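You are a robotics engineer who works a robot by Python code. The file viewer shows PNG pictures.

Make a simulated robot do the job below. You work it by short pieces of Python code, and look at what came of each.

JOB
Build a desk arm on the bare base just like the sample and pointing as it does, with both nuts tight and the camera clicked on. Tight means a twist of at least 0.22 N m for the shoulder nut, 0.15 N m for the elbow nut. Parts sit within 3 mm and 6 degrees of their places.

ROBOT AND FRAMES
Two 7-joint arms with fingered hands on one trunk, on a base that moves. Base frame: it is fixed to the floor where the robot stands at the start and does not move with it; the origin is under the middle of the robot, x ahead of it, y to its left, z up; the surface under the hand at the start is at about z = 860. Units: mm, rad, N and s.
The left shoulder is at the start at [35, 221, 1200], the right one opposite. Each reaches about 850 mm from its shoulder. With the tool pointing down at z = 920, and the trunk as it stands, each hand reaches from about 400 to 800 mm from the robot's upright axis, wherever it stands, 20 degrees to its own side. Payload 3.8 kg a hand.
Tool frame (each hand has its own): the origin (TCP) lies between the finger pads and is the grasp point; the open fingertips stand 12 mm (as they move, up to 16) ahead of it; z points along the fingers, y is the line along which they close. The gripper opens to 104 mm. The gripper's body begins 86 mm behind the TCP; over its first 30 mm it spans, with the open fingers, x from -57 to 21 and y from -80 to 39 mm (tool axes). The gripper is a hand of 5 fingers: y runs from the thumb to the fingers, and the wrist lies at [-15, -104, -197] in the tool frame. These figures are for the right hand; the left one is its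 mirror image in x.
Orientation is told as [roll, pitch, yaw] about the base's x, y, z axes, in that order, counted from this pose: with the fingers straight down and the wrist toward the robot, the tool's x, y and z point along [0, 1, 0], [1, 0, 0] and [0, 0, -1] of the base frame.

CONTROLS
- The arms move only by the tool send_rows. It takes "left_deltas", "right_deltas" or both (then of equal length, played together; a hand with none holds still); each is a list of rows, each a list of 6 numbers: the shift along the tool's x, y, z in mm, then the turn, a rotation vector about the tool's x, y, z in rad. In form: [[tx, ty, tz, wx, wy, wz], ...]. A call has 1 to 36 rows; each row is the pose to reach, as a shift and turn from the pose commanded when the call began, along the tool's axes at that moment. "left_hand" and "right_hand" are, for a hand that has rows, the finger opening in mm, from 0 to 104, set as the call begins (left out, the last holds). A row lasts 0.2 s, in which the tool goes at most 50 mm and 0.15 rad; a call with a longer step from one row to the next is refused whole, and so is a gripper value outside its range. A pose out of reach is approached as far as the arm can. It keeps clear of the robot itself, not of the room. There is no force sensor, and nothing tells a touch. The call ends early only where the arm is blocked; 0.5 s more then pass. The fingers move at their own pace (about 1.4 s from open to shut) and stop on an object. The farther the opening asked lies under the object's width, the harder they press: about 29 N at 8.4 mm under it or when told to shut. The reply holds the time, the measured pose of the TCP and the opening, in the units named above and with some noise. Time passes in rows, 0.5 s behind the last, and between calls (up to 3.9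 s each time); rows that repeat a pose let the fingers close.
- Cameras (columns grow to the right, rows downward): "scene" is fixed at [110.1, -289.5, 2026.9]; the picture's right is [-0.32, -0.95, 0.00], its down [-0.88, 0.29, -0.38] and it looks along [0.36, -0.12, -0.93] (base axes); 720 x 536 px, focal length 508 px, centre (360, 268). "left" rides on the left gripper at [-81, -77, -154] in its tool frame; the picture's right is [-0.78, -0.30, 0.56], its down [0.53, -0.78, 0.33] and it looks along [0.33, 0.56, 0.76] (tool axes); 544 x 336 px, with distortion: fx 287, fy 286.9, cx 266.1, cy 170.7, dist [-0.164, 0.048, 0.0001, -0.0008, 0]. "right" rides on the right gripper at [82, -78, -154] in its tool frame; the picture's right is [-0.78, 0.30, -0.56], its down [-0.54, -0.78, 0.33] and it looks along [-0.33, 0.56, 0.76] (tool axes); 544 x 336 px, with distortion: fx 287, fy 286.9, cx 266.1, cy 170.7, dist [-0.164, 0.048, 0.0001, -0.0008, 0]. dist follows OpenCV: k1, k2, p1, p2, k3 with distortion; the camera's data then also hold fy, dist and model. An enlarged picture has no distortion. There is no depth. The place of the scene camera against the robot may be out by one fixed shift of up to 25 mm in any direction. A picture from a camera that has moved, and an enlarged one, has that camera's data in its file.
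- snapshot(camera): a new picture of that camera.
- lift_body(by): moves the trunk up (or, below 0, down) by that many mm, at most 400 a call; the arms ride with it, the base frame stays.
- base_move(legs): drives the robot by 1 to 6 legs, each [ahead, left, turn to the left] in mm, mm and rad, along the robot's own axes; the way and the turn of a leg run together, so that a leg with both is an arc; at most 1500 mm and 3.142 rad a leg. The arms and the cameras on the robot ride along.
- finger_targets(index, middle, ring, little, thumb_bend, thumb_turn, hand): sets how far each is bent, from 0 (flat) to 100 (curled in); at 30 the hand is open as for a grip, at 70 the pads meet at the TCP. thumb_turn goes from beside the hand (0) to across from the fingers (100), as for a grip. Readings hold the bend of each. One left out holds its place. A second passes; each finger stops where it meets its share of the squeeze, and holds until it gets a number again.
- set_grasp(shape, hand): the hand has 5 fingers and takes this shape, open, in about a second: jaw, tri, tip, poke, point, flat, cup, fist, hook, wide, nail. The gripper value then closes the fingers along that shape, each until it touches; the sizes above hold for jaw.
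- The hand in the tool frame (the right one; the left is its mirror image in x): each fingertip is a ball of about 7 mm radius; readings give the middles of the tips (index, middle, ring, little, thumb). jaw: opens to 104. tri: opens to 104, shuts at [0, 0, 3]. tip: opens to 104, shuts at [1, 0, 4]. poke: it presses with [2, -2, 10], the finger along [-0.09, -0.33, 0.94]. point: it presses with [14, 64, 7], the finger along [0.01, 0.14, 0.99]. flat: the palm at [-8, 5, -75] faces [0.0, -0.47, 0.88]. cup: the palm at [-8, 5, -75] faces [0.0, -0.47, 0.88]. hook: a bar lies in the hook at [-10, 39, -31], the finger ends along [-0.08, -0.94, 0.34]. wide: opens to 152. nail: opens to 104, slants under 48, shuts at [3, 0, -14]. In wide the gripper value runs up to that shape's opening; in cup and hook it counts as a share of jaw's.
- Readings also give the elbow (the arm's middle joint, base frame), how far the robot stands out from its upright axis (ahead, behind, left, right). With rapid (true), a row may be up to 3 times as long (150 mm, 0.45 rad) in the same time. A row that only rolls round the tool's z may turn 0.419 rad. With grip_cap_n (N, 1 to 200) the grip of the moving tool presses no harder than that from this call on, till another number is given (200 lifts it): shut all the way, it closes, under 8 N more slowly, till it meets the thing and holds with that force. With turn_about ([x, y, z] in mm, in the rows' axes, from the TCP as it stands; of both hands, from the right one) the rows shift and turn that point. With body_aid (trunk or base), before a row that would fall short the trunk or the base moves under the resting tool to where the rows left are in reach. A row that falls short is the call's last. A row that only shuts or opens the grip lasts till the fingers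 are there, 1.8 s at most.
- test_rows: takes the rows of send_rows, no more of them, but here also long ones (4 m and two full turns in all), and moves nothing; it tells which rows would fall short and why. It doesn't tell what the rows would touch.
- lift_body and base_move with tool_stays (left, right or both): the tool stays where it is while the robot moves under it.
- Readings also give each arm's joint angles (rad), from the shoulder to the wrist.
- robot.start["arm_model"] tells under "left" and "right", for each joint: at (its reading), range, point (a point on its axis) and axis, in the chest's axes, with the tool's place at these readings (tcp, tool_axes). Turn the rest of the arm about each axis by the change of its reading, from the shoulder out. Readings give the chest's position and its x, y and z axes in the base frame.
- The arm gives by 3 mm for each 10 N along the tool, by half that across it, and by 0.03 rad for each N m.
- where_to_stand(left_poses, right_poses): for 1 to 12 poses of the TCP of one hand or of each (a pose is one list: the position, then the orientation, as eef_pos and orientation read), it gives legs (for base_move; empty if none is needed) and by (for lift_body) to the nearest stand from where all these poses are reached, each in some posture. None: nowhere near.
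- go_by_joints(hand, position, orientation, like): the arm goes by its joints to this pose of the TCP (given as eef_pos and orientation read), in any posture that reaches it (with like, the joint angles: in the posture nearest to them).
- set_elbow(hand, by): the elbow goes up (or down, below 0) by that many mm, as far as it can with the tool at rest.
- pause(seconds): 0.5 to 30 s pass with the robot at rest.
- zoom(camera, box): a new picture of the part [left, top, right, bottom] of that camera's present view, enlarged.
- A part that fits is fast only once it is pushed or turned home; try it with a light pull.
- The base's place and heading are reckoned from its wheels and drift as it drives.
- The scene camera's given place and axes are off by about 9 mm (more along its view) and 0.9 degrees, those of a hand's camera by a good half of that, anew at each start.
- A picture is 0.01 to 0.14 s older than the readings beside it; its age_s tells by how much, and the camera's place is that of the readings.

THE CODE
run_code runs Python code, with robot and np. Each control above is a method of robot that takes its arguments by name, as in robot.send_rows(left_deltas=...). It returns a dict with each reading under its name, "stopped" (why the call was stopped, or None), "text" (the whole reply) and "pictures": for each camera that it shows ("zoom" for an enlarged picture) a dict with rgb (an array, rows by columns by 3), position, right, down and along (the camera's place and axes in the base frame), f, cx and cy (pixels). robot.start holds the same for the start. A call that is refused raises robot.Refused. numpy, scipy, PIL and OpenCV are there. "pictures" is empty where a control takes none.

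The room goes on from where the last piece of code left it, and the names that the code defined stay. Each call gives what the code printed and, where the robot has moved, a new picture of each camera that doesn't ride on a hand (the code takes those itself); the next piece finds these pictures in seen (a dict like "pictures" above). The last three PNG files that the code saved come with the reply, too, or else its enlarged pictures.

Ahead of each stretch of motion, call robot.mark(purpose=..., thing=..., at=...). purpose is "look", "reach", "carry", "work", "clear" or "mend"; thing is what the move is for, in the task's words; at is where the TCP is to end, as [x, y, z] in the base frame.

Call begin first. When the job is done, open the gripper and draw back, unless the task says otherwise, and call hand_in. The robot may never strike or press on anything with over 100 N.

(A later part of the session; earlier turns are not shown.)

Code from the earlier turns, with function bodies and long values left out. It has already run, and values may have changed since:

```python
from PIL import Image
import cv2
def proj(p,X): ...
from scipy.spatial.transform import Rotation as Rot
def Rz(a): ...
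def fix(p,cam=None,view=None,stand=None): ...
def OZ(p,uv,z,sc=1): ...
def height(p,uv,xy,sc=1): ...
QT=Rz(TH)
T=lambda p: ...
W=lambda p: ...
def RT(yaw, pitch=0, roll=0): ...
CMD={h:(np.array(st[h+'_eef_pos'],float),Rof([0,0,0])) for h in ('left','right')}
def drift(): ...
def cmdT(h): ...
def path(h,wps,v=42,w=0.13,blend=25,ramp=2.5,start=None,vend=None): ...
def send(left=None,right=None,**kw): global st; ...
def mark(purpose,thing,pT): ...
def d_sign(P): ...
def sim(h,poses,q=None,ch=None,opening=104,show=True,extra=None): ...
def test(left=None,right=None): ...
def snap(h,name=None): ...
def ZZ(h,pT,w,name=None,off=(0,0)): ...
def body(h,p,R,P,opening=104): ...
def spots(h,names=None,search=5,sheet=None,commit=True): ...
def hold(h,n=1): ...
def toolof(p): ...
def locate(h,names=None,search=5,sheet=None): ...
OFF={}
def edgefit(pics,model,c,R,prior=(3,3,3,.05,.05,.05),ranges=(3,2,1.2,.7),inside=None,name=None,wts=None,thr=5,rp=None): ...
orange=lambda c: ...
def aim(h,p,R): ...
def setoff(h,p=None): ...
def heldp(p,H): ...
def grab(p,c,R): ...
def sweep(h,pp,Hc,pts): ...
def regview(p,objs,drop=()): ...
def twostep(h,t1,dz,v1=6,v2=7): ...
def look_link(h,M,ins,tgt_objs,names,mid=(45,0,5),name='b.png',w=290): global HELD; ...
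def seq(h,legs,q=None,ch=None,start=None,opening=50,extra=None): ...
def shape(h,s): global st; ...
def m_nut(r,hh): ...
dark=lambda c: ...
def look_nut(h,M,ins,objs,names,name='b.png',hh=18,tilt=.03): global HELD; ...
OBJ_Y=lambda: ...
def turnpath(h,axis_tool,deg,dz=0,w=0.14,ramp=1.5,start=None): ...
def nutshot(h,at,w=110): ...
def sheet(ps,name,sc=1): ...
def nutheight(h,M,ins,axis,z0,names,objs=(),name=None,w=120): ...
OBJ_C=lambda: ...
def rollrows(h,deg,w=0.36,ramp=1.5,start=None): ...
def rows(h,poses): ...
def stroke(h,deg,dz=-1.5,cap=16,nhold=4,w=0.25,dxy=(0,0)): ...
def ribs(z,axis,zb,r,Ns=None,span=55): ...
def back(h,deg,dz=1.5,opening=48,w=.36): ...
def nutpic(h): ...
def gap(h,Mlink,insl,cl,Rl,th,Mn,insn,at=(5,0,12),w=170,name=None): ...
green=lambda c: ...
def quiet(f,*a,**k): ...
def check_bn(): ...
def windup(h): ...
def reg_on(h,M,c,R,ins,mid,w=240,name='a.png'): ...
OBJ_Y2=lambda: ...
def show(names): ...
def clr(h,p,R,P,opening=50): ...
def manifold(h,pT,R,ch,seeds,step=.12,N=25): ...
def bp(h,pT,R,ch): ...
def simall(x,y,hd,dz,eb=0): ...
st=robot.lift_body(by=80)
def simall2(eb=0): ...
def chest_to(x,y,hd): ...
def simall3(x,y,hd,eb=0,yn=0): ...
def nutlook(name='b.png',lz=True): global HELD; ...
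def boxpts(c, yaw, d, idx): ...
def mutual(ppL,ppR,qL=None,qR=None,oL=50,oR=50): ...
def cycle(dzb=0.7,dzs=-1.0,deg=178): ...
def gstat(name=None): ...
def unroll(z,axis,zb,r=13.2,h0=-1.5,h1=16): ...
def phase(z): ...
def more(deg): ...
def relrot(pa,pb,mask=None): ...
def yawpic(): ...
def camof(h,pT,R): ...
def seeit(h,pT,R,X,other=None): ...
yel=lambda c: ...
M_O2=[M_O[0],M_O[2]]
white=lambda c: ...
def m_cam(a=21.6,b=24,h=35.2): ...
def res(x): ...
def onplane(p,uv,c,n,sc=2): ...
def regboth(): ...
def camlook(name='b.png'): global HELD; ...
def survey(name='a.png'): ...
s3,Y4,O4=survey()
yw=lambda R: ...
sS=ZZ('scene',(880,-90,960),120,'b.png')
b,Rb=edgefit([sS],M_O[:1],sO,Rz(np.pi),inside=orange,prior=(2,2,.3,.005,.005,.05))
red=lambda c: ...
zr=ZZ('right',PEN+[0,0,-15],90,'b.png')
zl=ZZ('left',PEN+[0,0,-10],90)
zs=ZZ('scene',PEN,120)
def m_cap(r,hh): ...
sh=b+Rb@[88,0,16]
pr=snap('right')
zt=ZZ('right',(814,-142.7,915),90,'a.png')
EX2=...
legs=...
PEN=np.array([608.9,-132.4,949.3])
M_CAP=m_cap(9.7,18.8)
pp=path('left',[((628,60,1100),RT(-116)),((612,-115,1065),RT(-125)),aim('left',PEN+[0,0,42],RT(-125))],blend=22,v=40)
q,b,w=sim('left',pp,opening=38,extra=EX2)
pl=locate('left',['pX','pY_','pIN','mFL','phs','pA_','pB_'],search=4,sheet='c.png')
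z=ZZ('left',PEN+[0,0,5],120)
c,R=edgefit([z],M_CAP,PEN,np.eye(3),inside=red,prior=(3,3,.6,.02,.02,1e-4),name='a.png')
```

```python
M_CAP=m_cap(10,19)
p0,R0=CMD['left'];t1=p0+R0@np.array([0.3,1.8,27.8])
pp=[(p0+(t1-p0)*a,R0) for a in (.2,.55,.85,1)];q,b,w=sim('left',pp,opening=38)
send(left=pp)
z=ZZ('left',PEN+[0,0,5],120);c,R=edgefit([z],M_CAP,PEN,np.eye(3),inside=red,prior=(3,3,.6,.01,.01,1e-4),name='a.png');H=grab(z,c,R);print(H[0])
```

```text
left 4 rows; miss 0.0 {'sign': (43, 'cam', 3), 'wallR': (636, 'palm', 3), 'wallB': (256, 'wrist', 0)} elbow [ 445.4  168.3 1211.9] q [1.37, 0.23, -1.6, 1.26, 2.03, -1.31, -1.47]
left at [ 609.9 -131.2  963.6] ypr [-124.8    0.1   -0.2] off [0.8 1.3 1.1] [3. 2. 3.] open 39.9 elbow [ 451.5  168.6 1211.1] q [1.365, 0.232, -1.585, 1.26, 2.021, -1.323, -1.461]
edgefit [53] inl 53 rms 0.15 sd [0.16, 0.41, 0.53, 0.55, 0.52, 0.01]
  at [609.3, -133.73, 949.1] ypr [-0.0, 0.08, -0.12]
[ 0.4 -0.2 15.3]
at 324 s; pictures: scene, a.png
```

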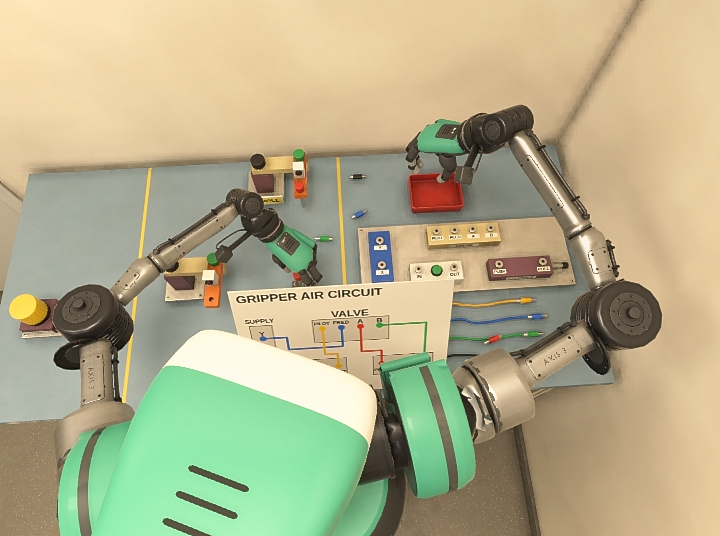

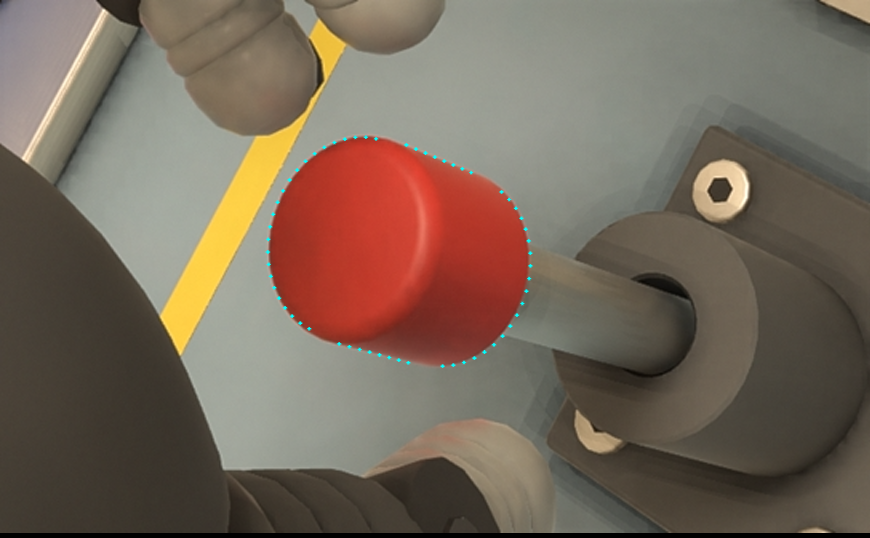

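```python
p0,R0=CMD['left'];s0=(p0+[0,0,-1.3],R0)
send(left=[s0]*5,left_hand=0,grip_cap_n=9);print(st['left_fingertips'])
mark('carry','pen',(555,49,999))
pc,Rc=cmdT('left');send(left=path('left',[(pc+[0,0,22],Rc)],v=8,ramp=1.5));print(st['left_fingertips'])
z=ZZ('left',PEN+[0,0,15],130);c,R=edgefit([z],M_CAP,PEN+[0,0,22],np.eye(3),inside=red,prior=(3,3,2,.03,.03,1e-4),name='a.png');HELD=grab(z,c,R);print(HELD[0])
zr=ZZ('right',PEN+[0,0,0],90,'b.png')
```

```text
left at [ 610.2 -131.3  963.8] ypr [-124.8   -0.1   -0.2] off [1.1 1.2 2.6] [1. 3. 3.] open 14.6 elbow [ 448.9  165.9 1211.9] q [1.363, 0.23, -1.585, 1.255, 2.019, -1.323, -1.463]
[[-9.0, 13.4, 4.0], [8.6, 13.1, 3.9], [24.8, -7.0, -54.0], [37.2, -9.1, -62.7], [-0.8, -17.2, 3.4]]
left at [ 609.7 -132.8  983.2] ypr [-124.7   -0.1   -0.2] off [ 0.6 -0.3  0. ] [1. 3. 5.] open 15.7 elbow [ 451.5  172.  1224.7] q [1.403, 0.239, -1.585, 1.281, 2.047, -1.333, -1.438]
[[-9.0, 13.4, 4.0], [8.9, 12.6, 3.5], [25.0, -4.7, -64.7], [37.2, -5.0, -70.9], [0.2, -14.9, 2.4]]
edgefit [49] inl 48 rms 0.14 sd [0.24, 0.85, 1.17, 1.55, 1.13, 0.01]
  at [608.36, -133.67, 969.69] ypr [-0.0, 0.03, -0.55]
[-0.1  0.3 13.9]
at 327 s; pictures: scene, a.png, b.png
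```

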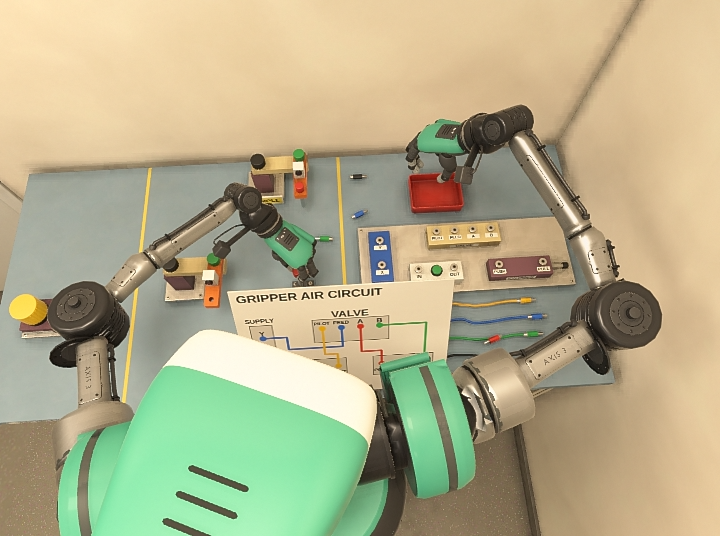

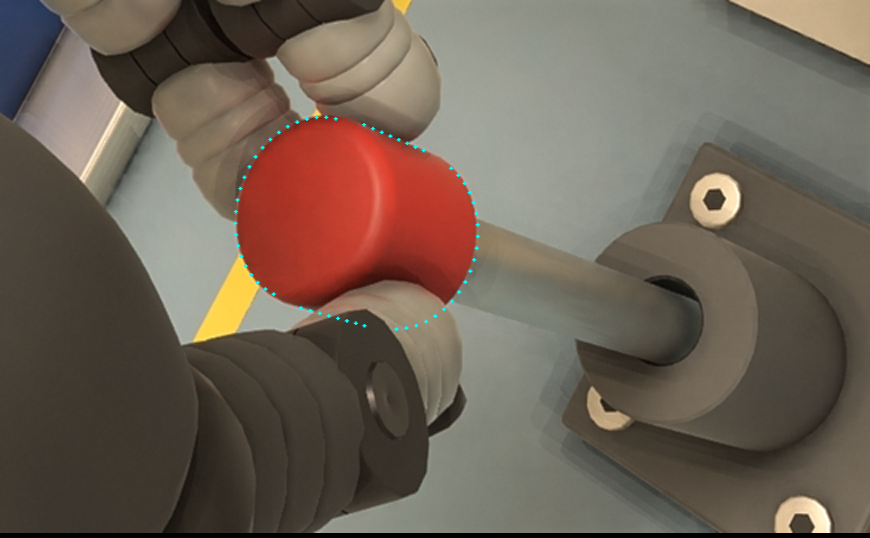

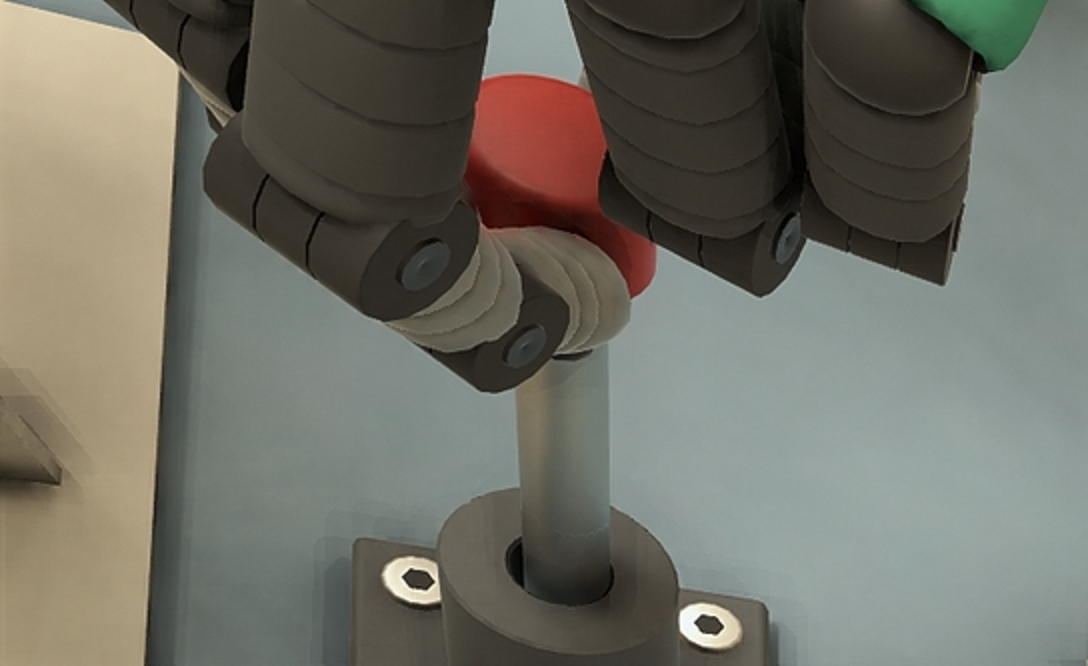

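```python
cO4,RO4=O4;HOLE=cO4+RO4@[88,0,16];pc,Rc=cmdT('left')
OFF['left']=(np.array([-1,-1.5,0.5]),np.eye(3))
best=None
for yw_,via in [(-100,(585,10,1106)),(-95,(582,15,1106)),(-90,(578,20,1104))]:
    wp=[(pc+[0,0,50],Rc),(pc+[-2,5,95],RT(-122)),((598,-60,1104),RT((yw_-122)/2)),(np.array(via,float),RT(yw_)),aim('left',HOLE+[0,0,113],RT(yw_))]
    pp=path('left',wp,blend=10,v=26);q,b,w=sim('left',pp,opening=18,extra=EX2)
    tips=np.array([T(drift()[0]@p+drift()[1]) for p,_ in pp])-[0,0,100]
    dcam=np.hypot(np.maximum(np.maximum(580-tips[:,0],tips[:,0]-607),0),np.maximum(np.abs(tips[:,1]-47.5)-12,0))-5
    print(yw_,'shaft to camera',dcam.min().round(1),'first rows',(tips[:5]-tips[0]).round(1).tolist(),'tip z near link',tips[tips[:,1]>20][:,2].round())
```

```text
left 14 rows; miss 0.0 {'sign': (30, 'finger', 11), 'wallR': (636, 'palm', 0), 'wallB': (257, 'wrist', 1), 'cam': (67, 'finger', 13), 'gn': (103, 'finger', 10), 'bn': (137, 'finger', 13), 'sample': (138, 'palm', 0)} elbow [ 315.8  333.1 1273.2] q [1.55, 0.97, -1.47, 1.85, 2.13, -1.33, -1.12]
-100 shaft to camera 7.6 first rows [[0.0, 0.0, 0.0], [-0.0, 0.0, 15.4], [-0.1, 0.2, 39.4], [-0.9, 2.2, 64.5], [-2.3, 8.1, 87.0]] tip z near link [1001.  998.  997.]
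left 14 rows; miss 0.0 {'sign': (32, 'finger', 11), 'wallR': (636, 'palm', 0), 'wallB': (257, 'wrist', 1), 'cam': (66, 'finger', 13), 'gn': (104, 'finger', 10), 'bn': (138, 'finger', 13), 'sample': (138, 'palm', 0)} elbow [ 307.9  337.3 1274.5] q [1.56, 1.01, -1.48, 1.89, 2.11, -1.28, -1.04]
-95 shaft to camera 7.5 first rows [[0.0, 0.0, 0.0], [-0.0, 0.0, 15.4], [-0.1, 0.2, 39.4], [-0.9, 2.2, 64.4], [-2.3, 8.1, 87.0]] tip z near link [1001.  998.  997.]
left 14 rows; miss 0.0 {'sign': (33, 'finger', 11), 'wallR': (636, 'palm', 0), 'wallB': (257, 'wrist', 2), 'cam': (66, 'finger', 13), 'gn': (103, 'finger', 11), 'bn': (139, 'finger', 13), 'sample': (138, 'palm', 0)} elbow [ 300.2  341.  1276. ] q [1.57, 1.03, -1.49, 1.93, 2.09, -1.22, -0.96]
-90 shaft to camera 7.7 first rows [[0.0, 0.0, 0.0], [-0.0, 0.0, 15.3], [-0.1, 0.2, 39.3], [-0.9, 2.2, 64.2], [-2.3, 8.0, 86.8]] tip z near link [1001.  998.  997.]
at 327 s; pictures: none, as the robot has not moved
```

```python
yw_=-97
wp=[(pc+[0,0,50],Rc),(pc+[-2,5,95],RT(-122)),((592,-60,1100),RT(-108)),((568,12,1100),RT(yw_)),aim('left',HOLE+[0,0,113],RT(yw_))]
pp=path('left',wp,blend=10,v=24);q,b,w=sim('left',pp,opening=18,extra=EX2)
tips=np.array([T(drift()[0]@p+drift()[1]) for p,_ in pp])-[0,0,100]
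dcam=np.hypot(np.maximum(np.maximum(580-tips[:,0],tips[:,0]-607),0),np.maximum(np.abs(tips[:,1]-47.5)-12,0))-5;print(dcam.min())
assert dcam.min()>12 and b['sign'][0]>17
send(left=pp);print(st['left_fingertips'])
snap('left','a.png');sP=ZZ('scene',HOLE+[0,0,45],120,'b.png');zP=ZZ('left',HOLE+[0,0,35],110,'c.png')
```

```text
left 15 rows; miss 0.0 {'sign': (23, 'finger', 11), 'wallR': (636, 'palm', 0), 'wallB': (257, 'wrist', 2), 'cam': (66, 'finger', 14), 'gn': (105, 'finger', 14), 'bn': (138, 'finger', 14), 'sample': (138, 'palm', 0)} elbow [ 311.   335.6 1274.1] q [1.56, 0.99, -1.48, 1.87, 2.12, -1.3, -1.07]
13.756328438130566
left at [ 555.4   50.1 1098.2] ypr [-97.1  -0.2   0. ] off [-0.7 -0.1  1.2] [-3.  0. -2.] open 15.8 elbow [ 315.7  337.5 1272.7] q [1.538, 0.993, -1.464, 1.871, 2.117, -1.299, -1.079]
[[-9.0, 13.4, 4.0], [9.0, 12.6, 2.8], [24.5, -3.7, -66.3], [37.2, -5.0, -70.9], [0.2, -14.9, 2.4]]
at 330 s; pictures: scene, a.png, b.png, c.png
```

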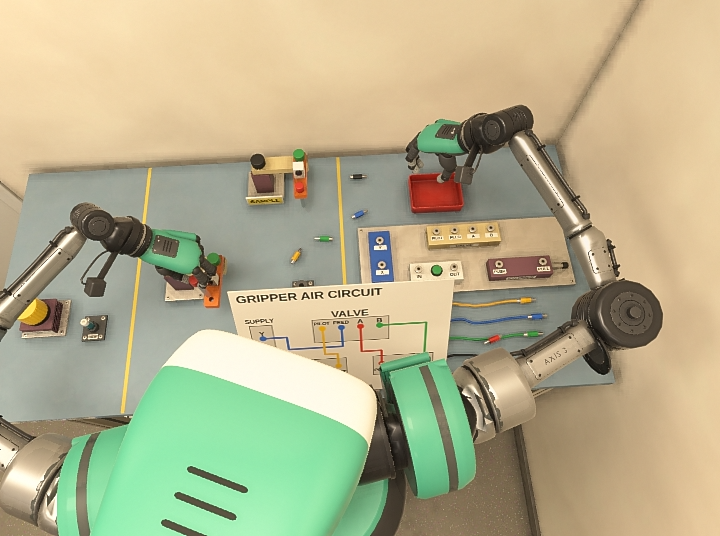

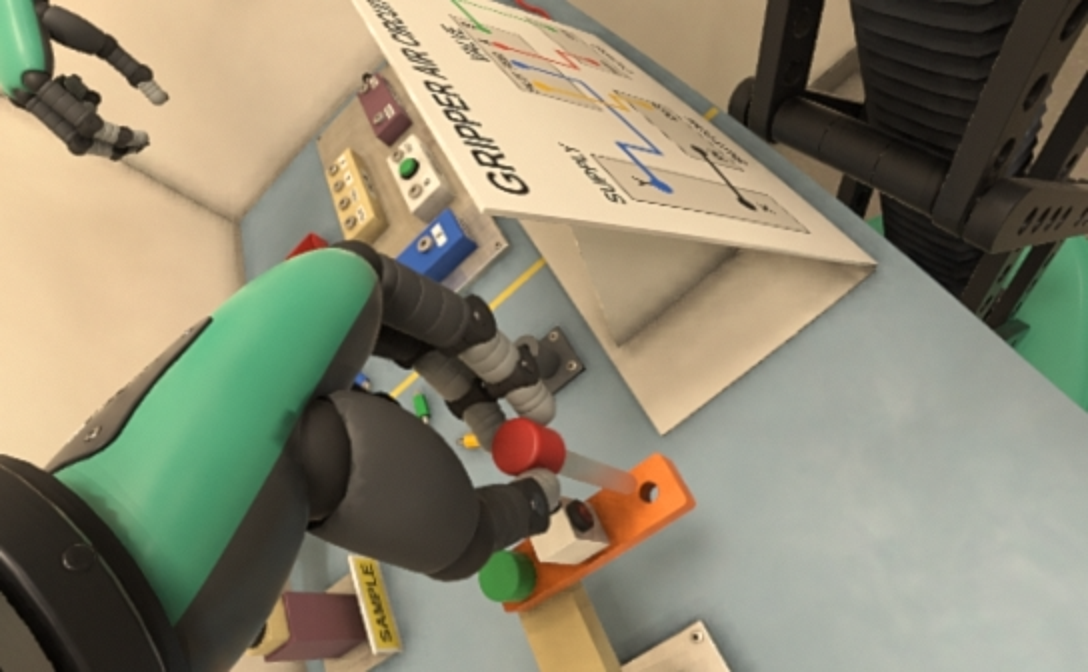

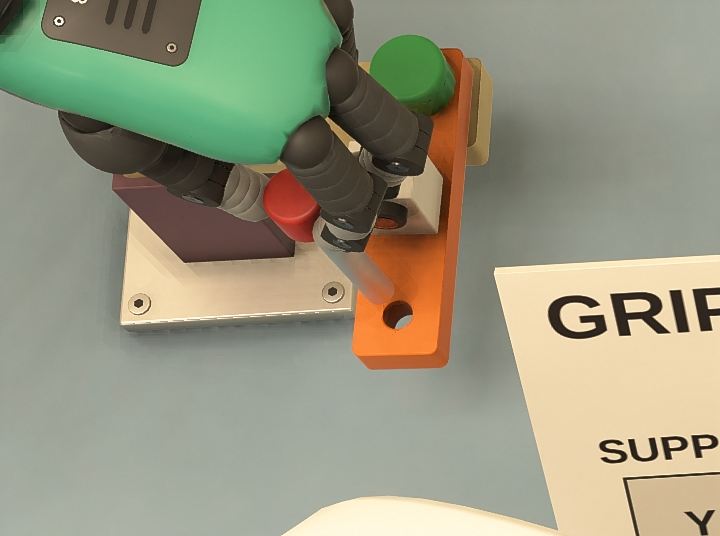

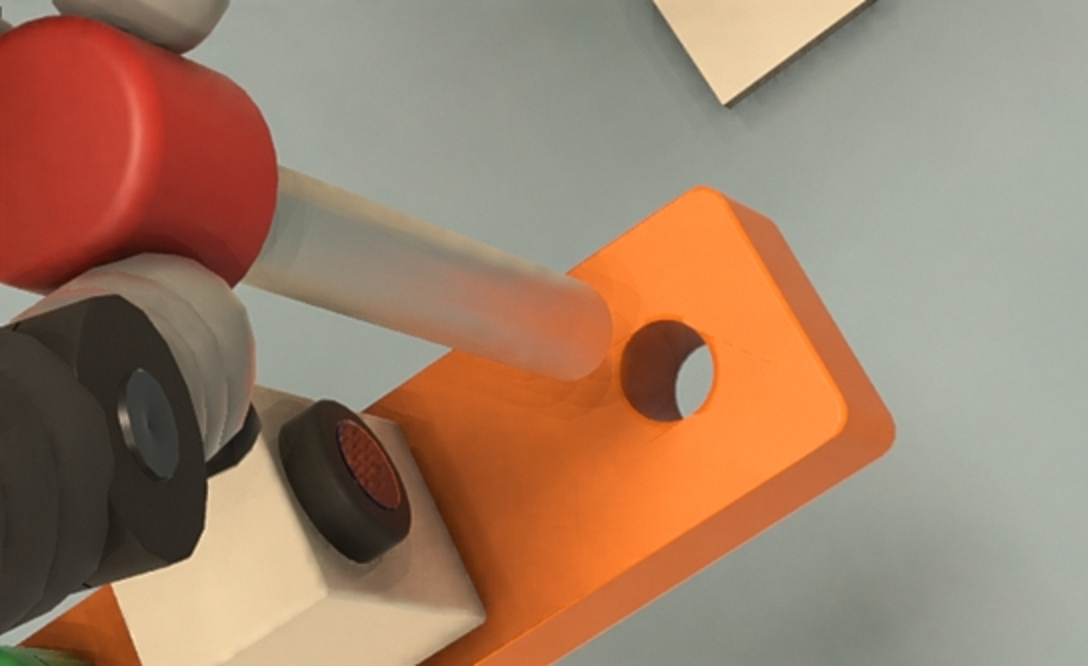

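```python
def m_pen(rs=4.7,L=77): return m_cap(10,19)+[dict(t='side',xy=np.zeros(2),r=rs,z=(-L+2,-14),n=26),dict(t='circ',xy=np.zeros(2),r=rs,z=-L,part='near',n=24)]
def penlook(name='a.png',Lvis=77):
    global HELD
    pl=snap('left');quiet(spots,'left',['bFL','bNL','bNR','bFR'],3.5)
    regview(pl,[(ZZ('left',(585,47,980),200),M_O2,cO4,RO4,orange)])
    c,R=heldp(pl,HELD);R=Rot.align_vectors([R[:,2]],[[0,0,1]])[0].as_matrix();z=ZZ('left',c+[0,0,-25],130);s=ZZ('scene',c+[0,0,-30],120)
    M=m_pen(L=Lvis) if Lvis>=77 else m_cap(10,19)+[dict(t='side',xy=np.zeros(2),r=4.7,z=(-Lvis,-10),n=16)]
    c,R=edgefit([z,s],M,c,R,prior=(2,2,1.5,.05,.05,1e-4),name=name,ranges=(2,1.2,.7),thr=3);HELD=grab(pl,c,R)
    tip=c+R@[0,0,-85];print('in hand',HELD[0],'tip-hole',(tip-HOLE).round(2).tolist(),'cap-hole',(c-HOLE).round(2).tolist());return c,R,tip
c,R,tip=penlook()
```

```text
view fix [-0.74, 0.59, -0.29] [-0.6  0.3 -1.7] n [116] spots 0.4 tool [ 555.    49.9 1097.7] [-97.2  -0.3   0. ] off [-1.1 -0.3  0.7]
edgefit [116, 105] inl 193 rms 0.23 sd [0.09, 0.08, 0.19, 0.13, 0.15, 0.01]
  at [554.71, 49.36, 1083.73] ypr [0.0, -0.36, -0.75]
in hand [-0.3  0.5 14. ] tip-hole [0.11, -0.44, 14.27] cap-hole [-0.42, 0.68, 99.26]
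at 330 s; pictures: a.png
```

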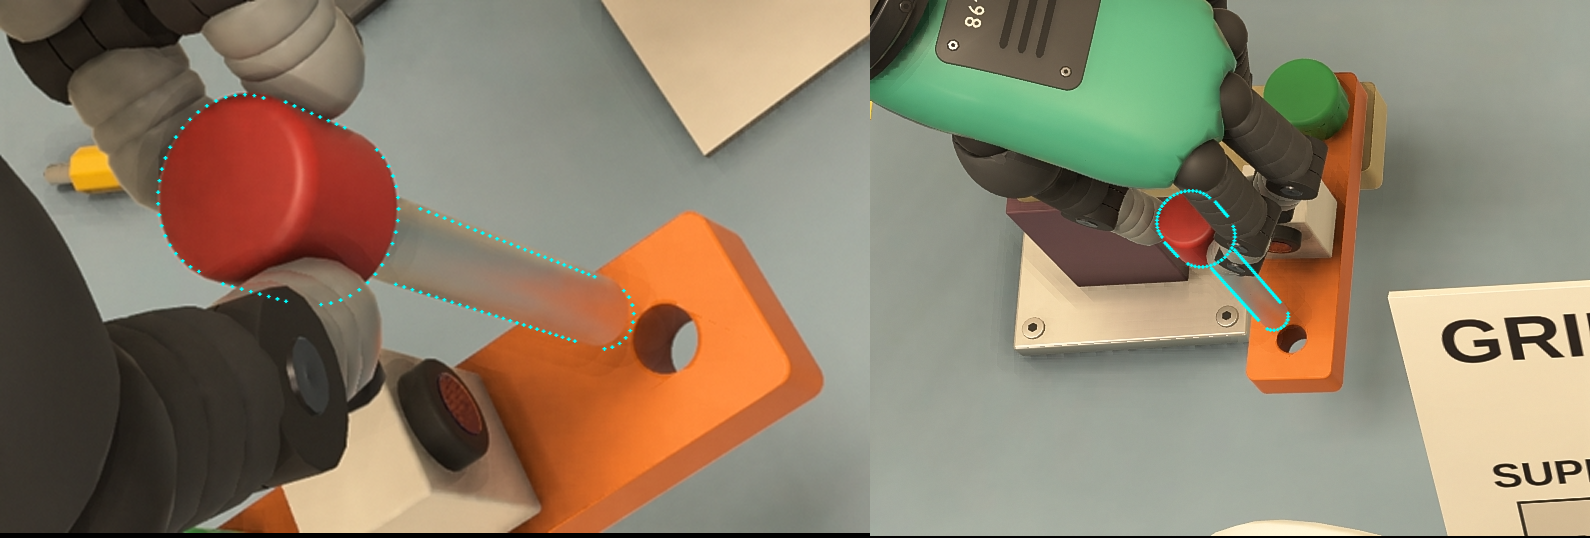

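```python
pc,Rc=cmdT('left');pp=path('left',[(pc+[0.1,0,-32],Rc)],v=7,ramp=1.5);q,b,w=sim('left',pp,opening=18,extra=EX2)
send(left=pp);print(st['left_fingertips']);c,R,tip=penlook(Lvis=55)
```

```text
left 7 rows; miss 0.0 {'sign': (34, 'finger', 0), 'wallR': (833, 'finger', 0), 'wallB': (354, 'wrist', 0), 'cam': (36, 'finger', 6), 'gn': (81, 'finger', 6), 'bn': (116, 'finger', 6), 'sample': (257, 'finger', 6)} elbow [ 310.3  335.5 1264.5] q [1.49, 0.99, -1.5, 1.87, 2.08, -1.25, -1.11]
left at [ 556.7   50.8 1065. ] ypr [-97.1  -0.1  -0.1] off [0.4 0.6 0. ] [-1.  1. -2.] open 15.8 elbow [ 317.4  336.9 1264.2] q [1.477, 0.991, -1.484, 1.869, 2.073, -1.253, -1.11]
[[-9.0, 13.4, 4.0], [9.0, 12.6, 2.8], [24.5, -3.7, -66.3], [37.2, -5.0, -70.9], [0.2, -14.9, 2.4]]
view fix [-0.76, 1.87, -0.05] [-3.1  0.6 -8.5] n [108] spots 0.5 tool [ 555.1   50.  1065.2] [-97.6  -0.3  -0.1] off [-1.1 -0.2  0.2]
edgefit [85, 77] inl 137 rms 0.19 sd [0.1, 0.09, 0.21, 0.2, 0.22, 0.01]
  at [555.0, 49.29, 1050.87] ypr [0.0, -0.25, -0.54]
in hand [-0.   0.7 14.3] tip-hole [0.24, -0.18, -18.6] cap-hole [-0.13, 0.61, 66.4]
at 332 s; pictures: scene, a.png
```

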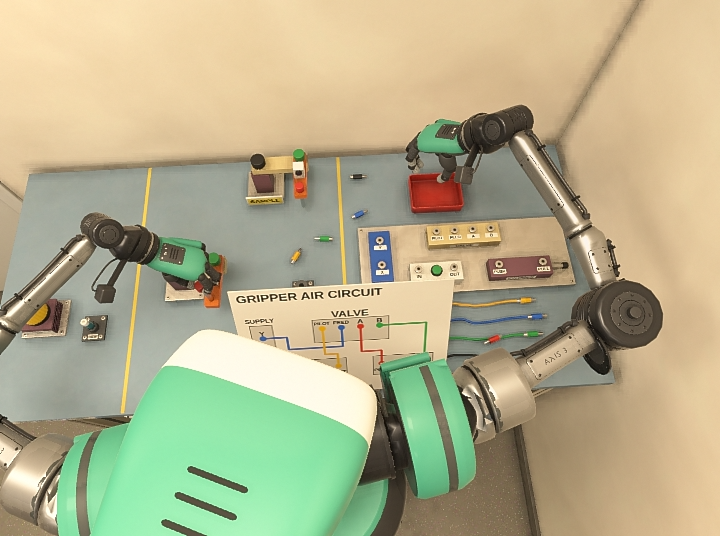

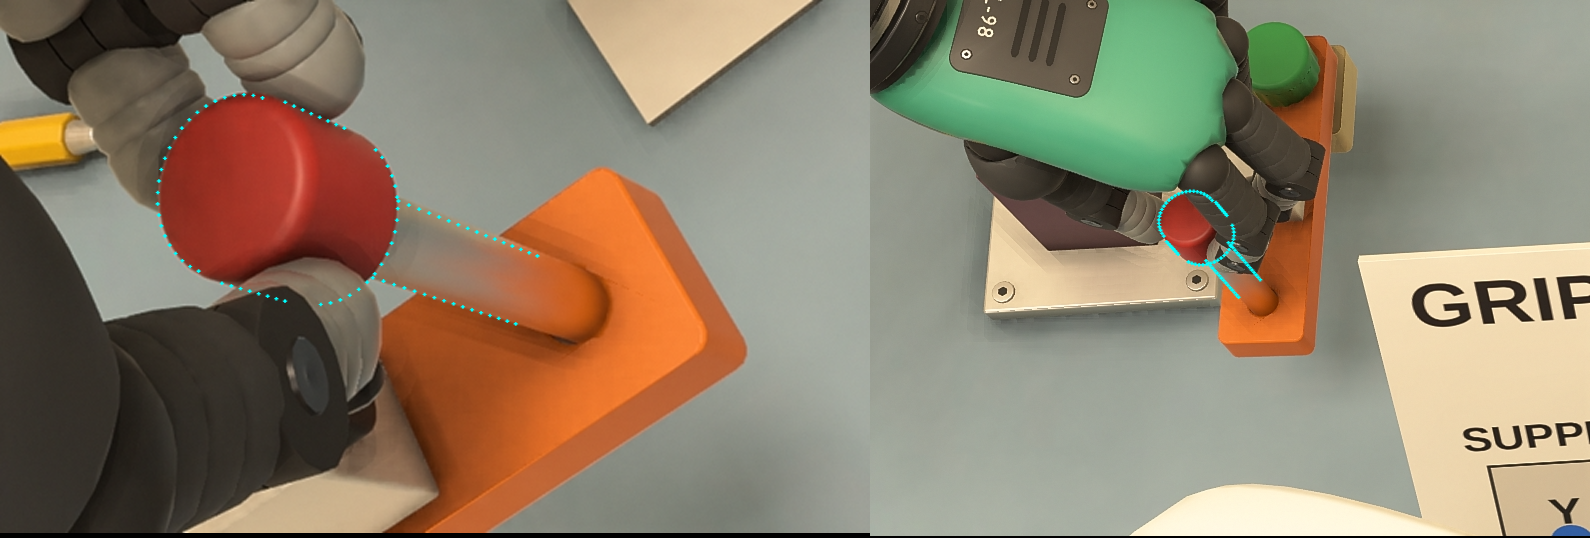

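```python
pc,Rc=cmdT('left');p1=path('left',[(pc+[0.1,-0.5,-60],Rc)],v=13,ramp=1.5);pp=p1+path('left',[(pc+[0.1,-0.5,-67.6],Rc)],start=p1[-1],v=4,ramp=.5)
q,b,w=sim('left',pp,opening=18,extra=EX2);assert b['cam'][0]>8
send(left=pp);print(st['left_fingertips'])
pl=snap('left','b.png');quiet(spots,'left',['bFL','bNL','bNR','bFR'],3.5);regview(pl,[(ZZ('left',(585,47,980),220),M_O2[:1],cO4,RO4,orange)])
z=ZZ('left',HOLE+[0,0,9],130);c,R=edgefit([z],M_CAP,HOLE+[0,0,.5],np.eye(3),inside=lambda c:c[0]>2.4*c[1],prior=(.4,.4,3,.01,.01,1e-4),name='a.png');print(c-HOLE,grab(z,c,R)[0])
```

```text
left 10 rows; miss 0.0 {'sign': (35, 'finger', 0), 'wallR': (833, 'finger', 9), 'wallB': (354, 'wrist', 0), 'cam': (8, 'finger', 9), 'gn': (45, 'finger', 9), 'bn': (90, 'palm', 9), 'sample': (241, 'finger', 9)} elbow [ 312.2  331.8 1240.7] q [1.37, 0.97, -1.55, 1.84, 2.0, -1.14, -1.19]
Traceback (most recent call last):
  File "code187", line 3, in <module>
    q,b,w=sim('left',pp,opening=18,extra=EX2);assert b['cam'][0]>8
                                                     ^^^^^^^^^^^^^
AssertionError
at 332 s; pictures: none, as the robot has not moved
```

```python
def camclear(pT,R,op):
    B=body('left',W(pT),R,np.zeros((7,3))+W(pT)+[0,0,500],op);X=B[:,:3]@QT;out=[]
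    for lo,hi in (((585,35.5,984),(607,60,1021)),((580,40,1002),(586,56,1018))):
        d=np.linalg.norm(np.maximum(np.maximum(np.array(lo)-X,X-np.array(hi)),0),axis=1)-B[:,3];out.append(round(d.min(),1))
    return out,round((d_sign(X)-B[:,3]).min())
for y_ in (-97,-105,-112,-120): print(y_,camclear(HOLE+[0,0,14],RT(y_),18),camclear(HOLE+[0,0,14],RT(y_),36))
```

```text
-97 ([np.float64(11.2), np.float64(13.1)], 47) ([np.float64(11.2), np.float64(15.9)], 47)
-105 ([np.float64(14.1), np.float64(11.2)], 47) ([np.float64(14.6), np.float64(14.5)], 47)
-112 ([np.float64(11.9), np.float64(9.1)], 46) ([np.float64(12.2), np.float64(11.7)], 46)
-120 ([np.float64(9.5), np.float64(6.7)], 46) ([np.float64(8.5), np.float64(8.4)], 46)
at 332 s; pictures: none, as the robot has not moved
```

```python
Rc2=Rz(np.radians(-5))@Rc
p1=path('left',[(pc+[0.1,-0.5,-60],Rc2)],v=13,ramp=1.5);pp=p1+path('left',[(pc+[0.1,-0.5,-67.6],Rc2)],start=p1[-1],v=4,ramp=.5)
send(left=pp);print(st['left_fingertips'])
pl=snap('left','b.png');quiet(spots,'left',['bFL','bNL','bNR','bFR'],3.5);regview(pl,[(ZZ('left',(585,47,980),220),M_O2[:1],cO4,RO4,orange)])
z=ZZ('left',HOLE+[0,0,9],130);c,R=edgefit([z],M_CAP,HOLE+[0,0,.5],np.eye(3),inside=lambda c:c[0]>2.4*c[1],prior=(.4,.4,3,.01,.01,1e-4),name='a.png');print(c-HOLE,grab(z,c,R)[0])
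```

```text
left at [555.8  48.5 995.8] ypr [-101.7   -0.2   -0.1] off [-0.6 -1.2 -1.6] [-4.  2.  4.] open 15.8 elbow [ 325.4  332.  1239.6] q [1.393, 0.948, -1.564, 1.806, 2.035, -1.19, -1.269]
[[-9.0, 13.4, 4.0], [9.0, 12.6, 2.8], [24.5, -3.7, -66.3], [37.2, -5.0, -70.9], [0.2, -14.9, 2.4]]
view fix [0.92, 1.45, -0.8] [-0.9  1.2 -5.8] n [72] spots 0.6 tool [554.8  48.8 997. ] [-102.1   -0.3   -0.1] off [-1.5 -0.9 -0.3]
edgefit [43] inl 43 rms 0.17 sd [0.23, 0.33, 0.54, 0.55, 0.53, 0.01]
  at [554.81, 48.41, 983.09] ypr [-0.0, -0.22, 0.07]
[-0.3 -0.3 -1.4] [ 0.1  0.3 14. ]
at 334 s; pictures: scene, b.png, a.png
```

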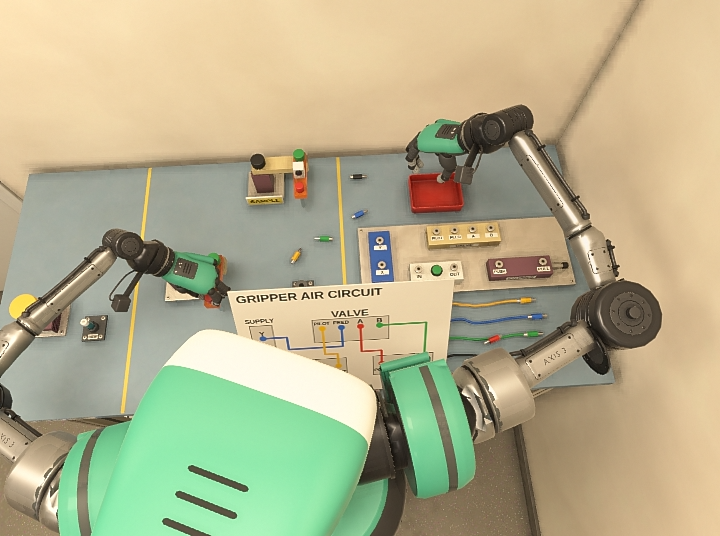

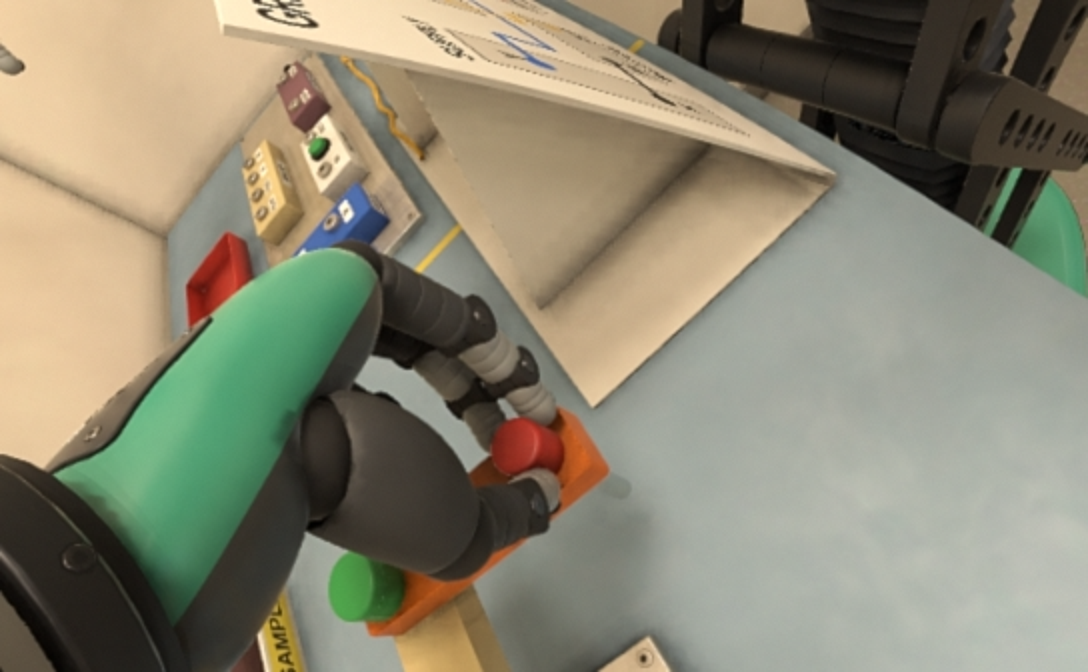

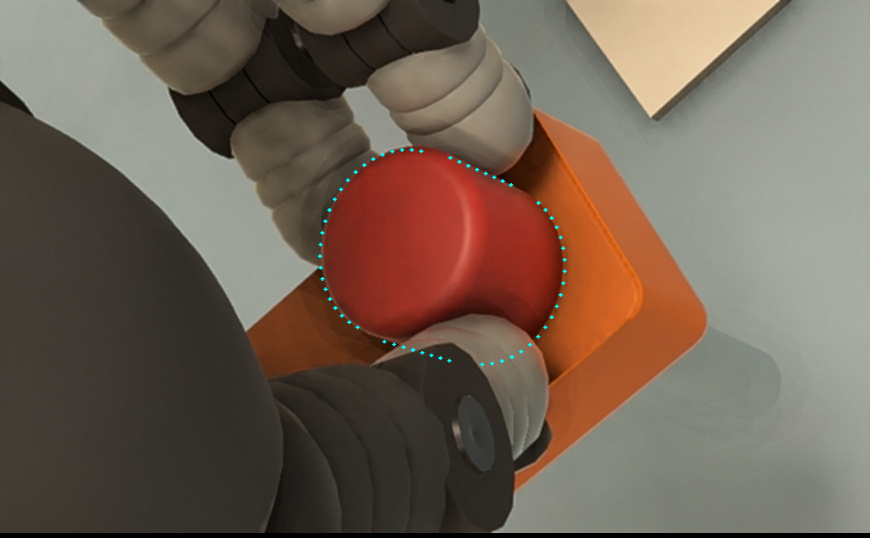

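```python
def linkpose(name=None,c0=None,R0=None):
    pl=locate('left',['bNR','pX','pY_','pIN','pA_','pB_','PULL','PUSH'],search=4,sheet='c.png')
    z=ZZ('left',(590,47,980),230)
    c,R=quiet(edgefit,[z],M_O2[:1],cO4 if c0 is None else c0,RO4 if R0 is None else R0,inside=orange,prior=(3,3,.3,.005,.005,.04),name=name)
    print('link',c.round(2).tolist(),yw(R),'hole',(c+R@[88,0,16]).round(2).tolist(),'tool',toolof(pl)[0]);return c,R
B0=linkpose('a.png');sB0=ZZ('scene',(610,70,975),130,'b.png')
```

```text
left [('bNR', np.float64(10.9), np.float64(0.1)), ('pX', np.float64(17.4), np.float64(1.1)), ('pIN', np.float64(15.7), np.float64(1.6)), ('pA_', np.float64(12.7), np.float64(2.9)), ('pB_', np.float64(11.7), np.float64(3.0)), ('PUSH', np.float64(12.1), np.float64(1.7))]
view fix [0.5 0.7 0. ] [ 2.8  1.  -2.1] res 4.2 tool [554.7  48.2 997.8] [-101.9   -0.1   -0.2] off [-1.7 -1.5  0.4]
link [643.24, 45.49, 968.73] [178.68, 0.2, 0.02] hole [555.2, 47.52, 984.42] tool [554.7  48.2 997.8]
at 334 s; pictures: c.png, a.png, b.png
```

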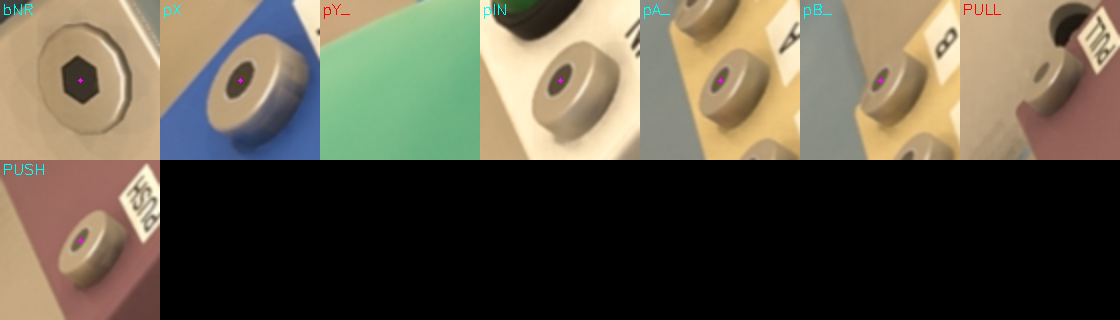

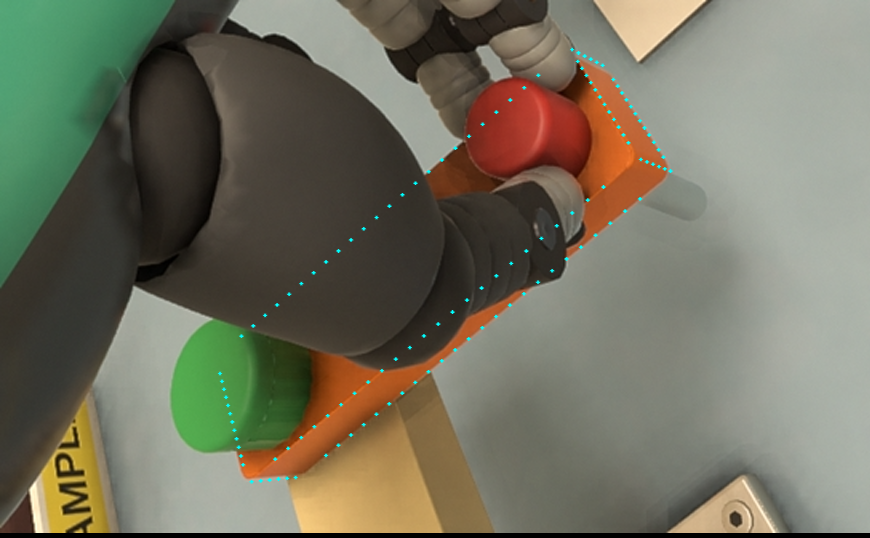

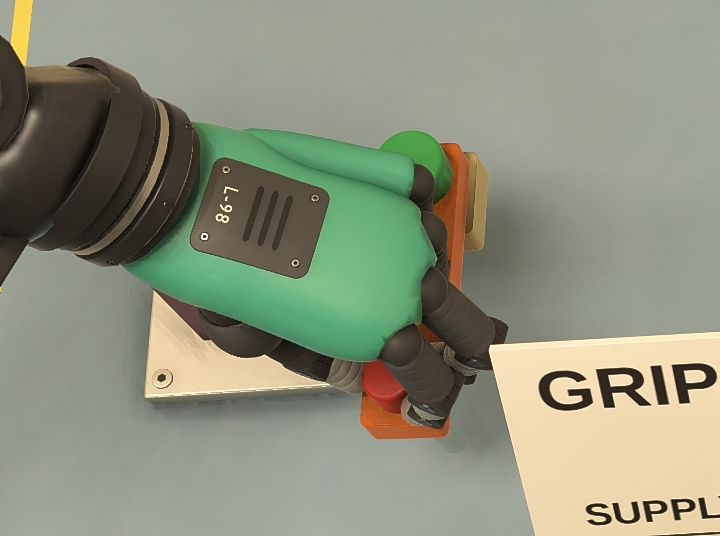

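```python
def tshift(a,b,box,zt):
    x0,y0,x1,y1=box;A=cv2.GaussianBlur(a['rgb'].astype(np.float32),(0,0),1);B=cv2.GaussianBlur(b['rgb'].astype(np.float32),(0,0),1)
    r=cv2.matchTemplate(B[y0-20:y1+20,x0-20:x1+20],A[y0:y1,x0:x1],cv2.TM_CCOEFF_NORMED);j,i=np.unravel_index(r.argmax(),r.shape)
    sub=lambda m,c,p:0.5*(m-p)/(m-2*c+p)
    d=np.array([i-20+sub(r[j,i-1],r[j,i],r[j,i+1]),j-20+sub(r[j-1,i],r[j,i],r[j+1,i])]);u=np.array([(x0+x1)/2,(y0+y1)/2])
    return (T(OZ(b,u+d,zt))-T(OZ(a,u,zt)))[:2].round(2).tolist(),round(float(r.max()),3)
def moved(name='b.png'):
    s=ZZ('scene',(610,70,975),130,name);print('tip',tshift(s3,s,(350,412,395,446),978),'elbow',tshift(s3,s,(440,132,495,175),975));return s
moved()
mark('work','orange link',HOLE+[2.5,-3.4,13])
pc,Rc=cmdT('left');send(left=path('left',[(pc+[2.6,-3.8,0.8],Rc)],v=1.6,ramp=1));print(st['left_fingertips'])
s=moved()
```

```text
tip ([-0.11, -0.46], 0.795) elbow ([-0.01, -0.09], 0.992)
left at [558.6  44.8 998.9] ypr [-101.9   -0.2   -0.2] off [-0.3 -1.1  0.7] [-3.  4.  2.] open 15.7 elbow [ 329.   324.2 1238.6] q [1.395, 0.93, -1.56, 1.792, 2.035, -1.196, -1.262]
[[-9.0, 13.4, 4.0], [9.0, 12.6, 2.8], [24.5, -3.7, -66.3], [37.2, -5.0, -70.9], [0.2, -14.9, 2.4]]
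tip ([1.43, -3.13], 0.852) elbow ([1.62, -0.59], 0.982)
at 335 s; pictures: scene, b.png
```

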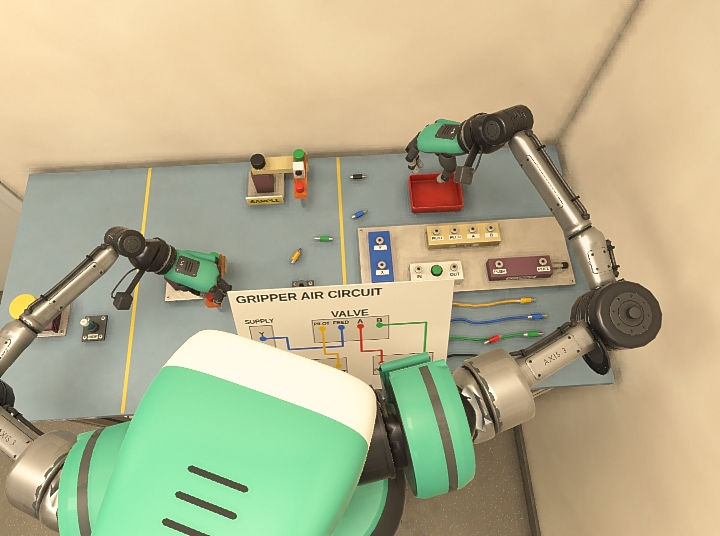

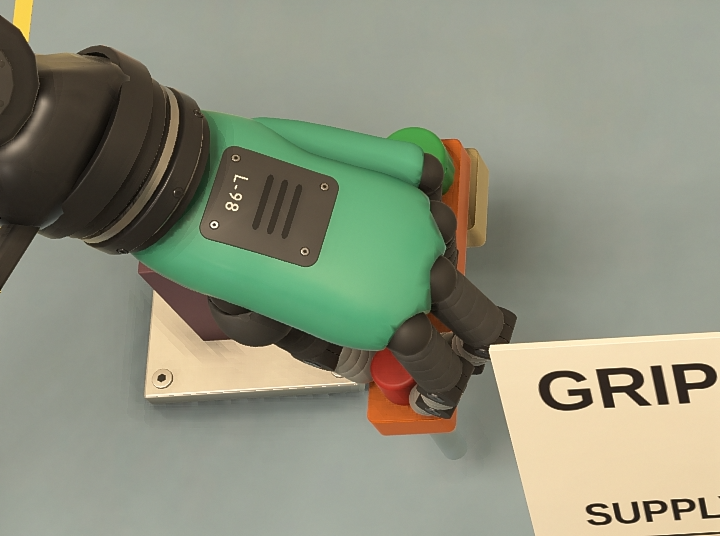

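```python
pc,Rc=cmdT('left');s0=CMD['left']
pT=np.array([600,230,1110.])
pp=[s0]*2+path('left',[(pc+[0,0,50],Rc),(pc+[5,45,95],Rc),(pT,RT(-100))],start=s0,blend=14,v=34,ramp=3)
q,b,w=sim('left',pp,opening=33,extra=EX2);print([camclear(T(drift()[0]@p+drift()[1]),drift()[0]@R,33) for p,R in pp[:7]])
mark('clear','pen',pT)
send(left=pp,left_hand=33)
s=moved();s5,Y5,O5=survey();snap('left','c.png')
```

```text
left 13 rows; miss 0.0 {'sign': (36, 'finger', 4), 'wallR': (823, 'finger', 2), 'wallB': (305, 'wrist', 12), 'cam': (11, 'finger', 1), 'gn': (48, 'finger', 1), 'bn': (86, 'finger', 0), 'sample': (237, 'finger', 1)} elbow [ 304.9  338.5 1278.5] q [1.57, 1.01, -1.45, 1.33, 2.18, -1.68, -1.56]
[([np.float64(11.5), np.float64(10.3)], 47), ([np.float64(11.5), np.float64(10.3)], 47), ([np.float64(12.7), np.float64(12.2)], 45), ([np.float64(15.0), np.float64(12.7)], 40), ([np.float64(24.0), np.float64(25.0)], 36), ([np.float64(41.5), np.float64(42.6)], 50), ([np.float64(59.3), np.float64(61.8)], 71)]
left at [ 599.3  230.9 1108.1] ypr [-99.9  -0.1   0.1] off [-0.7  0.9 -1.9] [-2. -2.  1.] open 34.5 elbow [ 309.4  340.4 1277.4] q [1.532, 1.014, -1.405, 1.326, 2.162, -1.686, -1.566]
tip ([1.14, -3.07], 0.964) elbow ([1.6, -0.43], 0.992)
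yellow [644.85, 145.67, 951.15] [-90.17, 0.57, 0.89] 
orange [644.37, 45.3, 968.73] [176.57, 0.04, 0.43] hole [556.53, 50.69, 984.67]
at 339 s; pictures: scene, b.png, a.png, c.png
```

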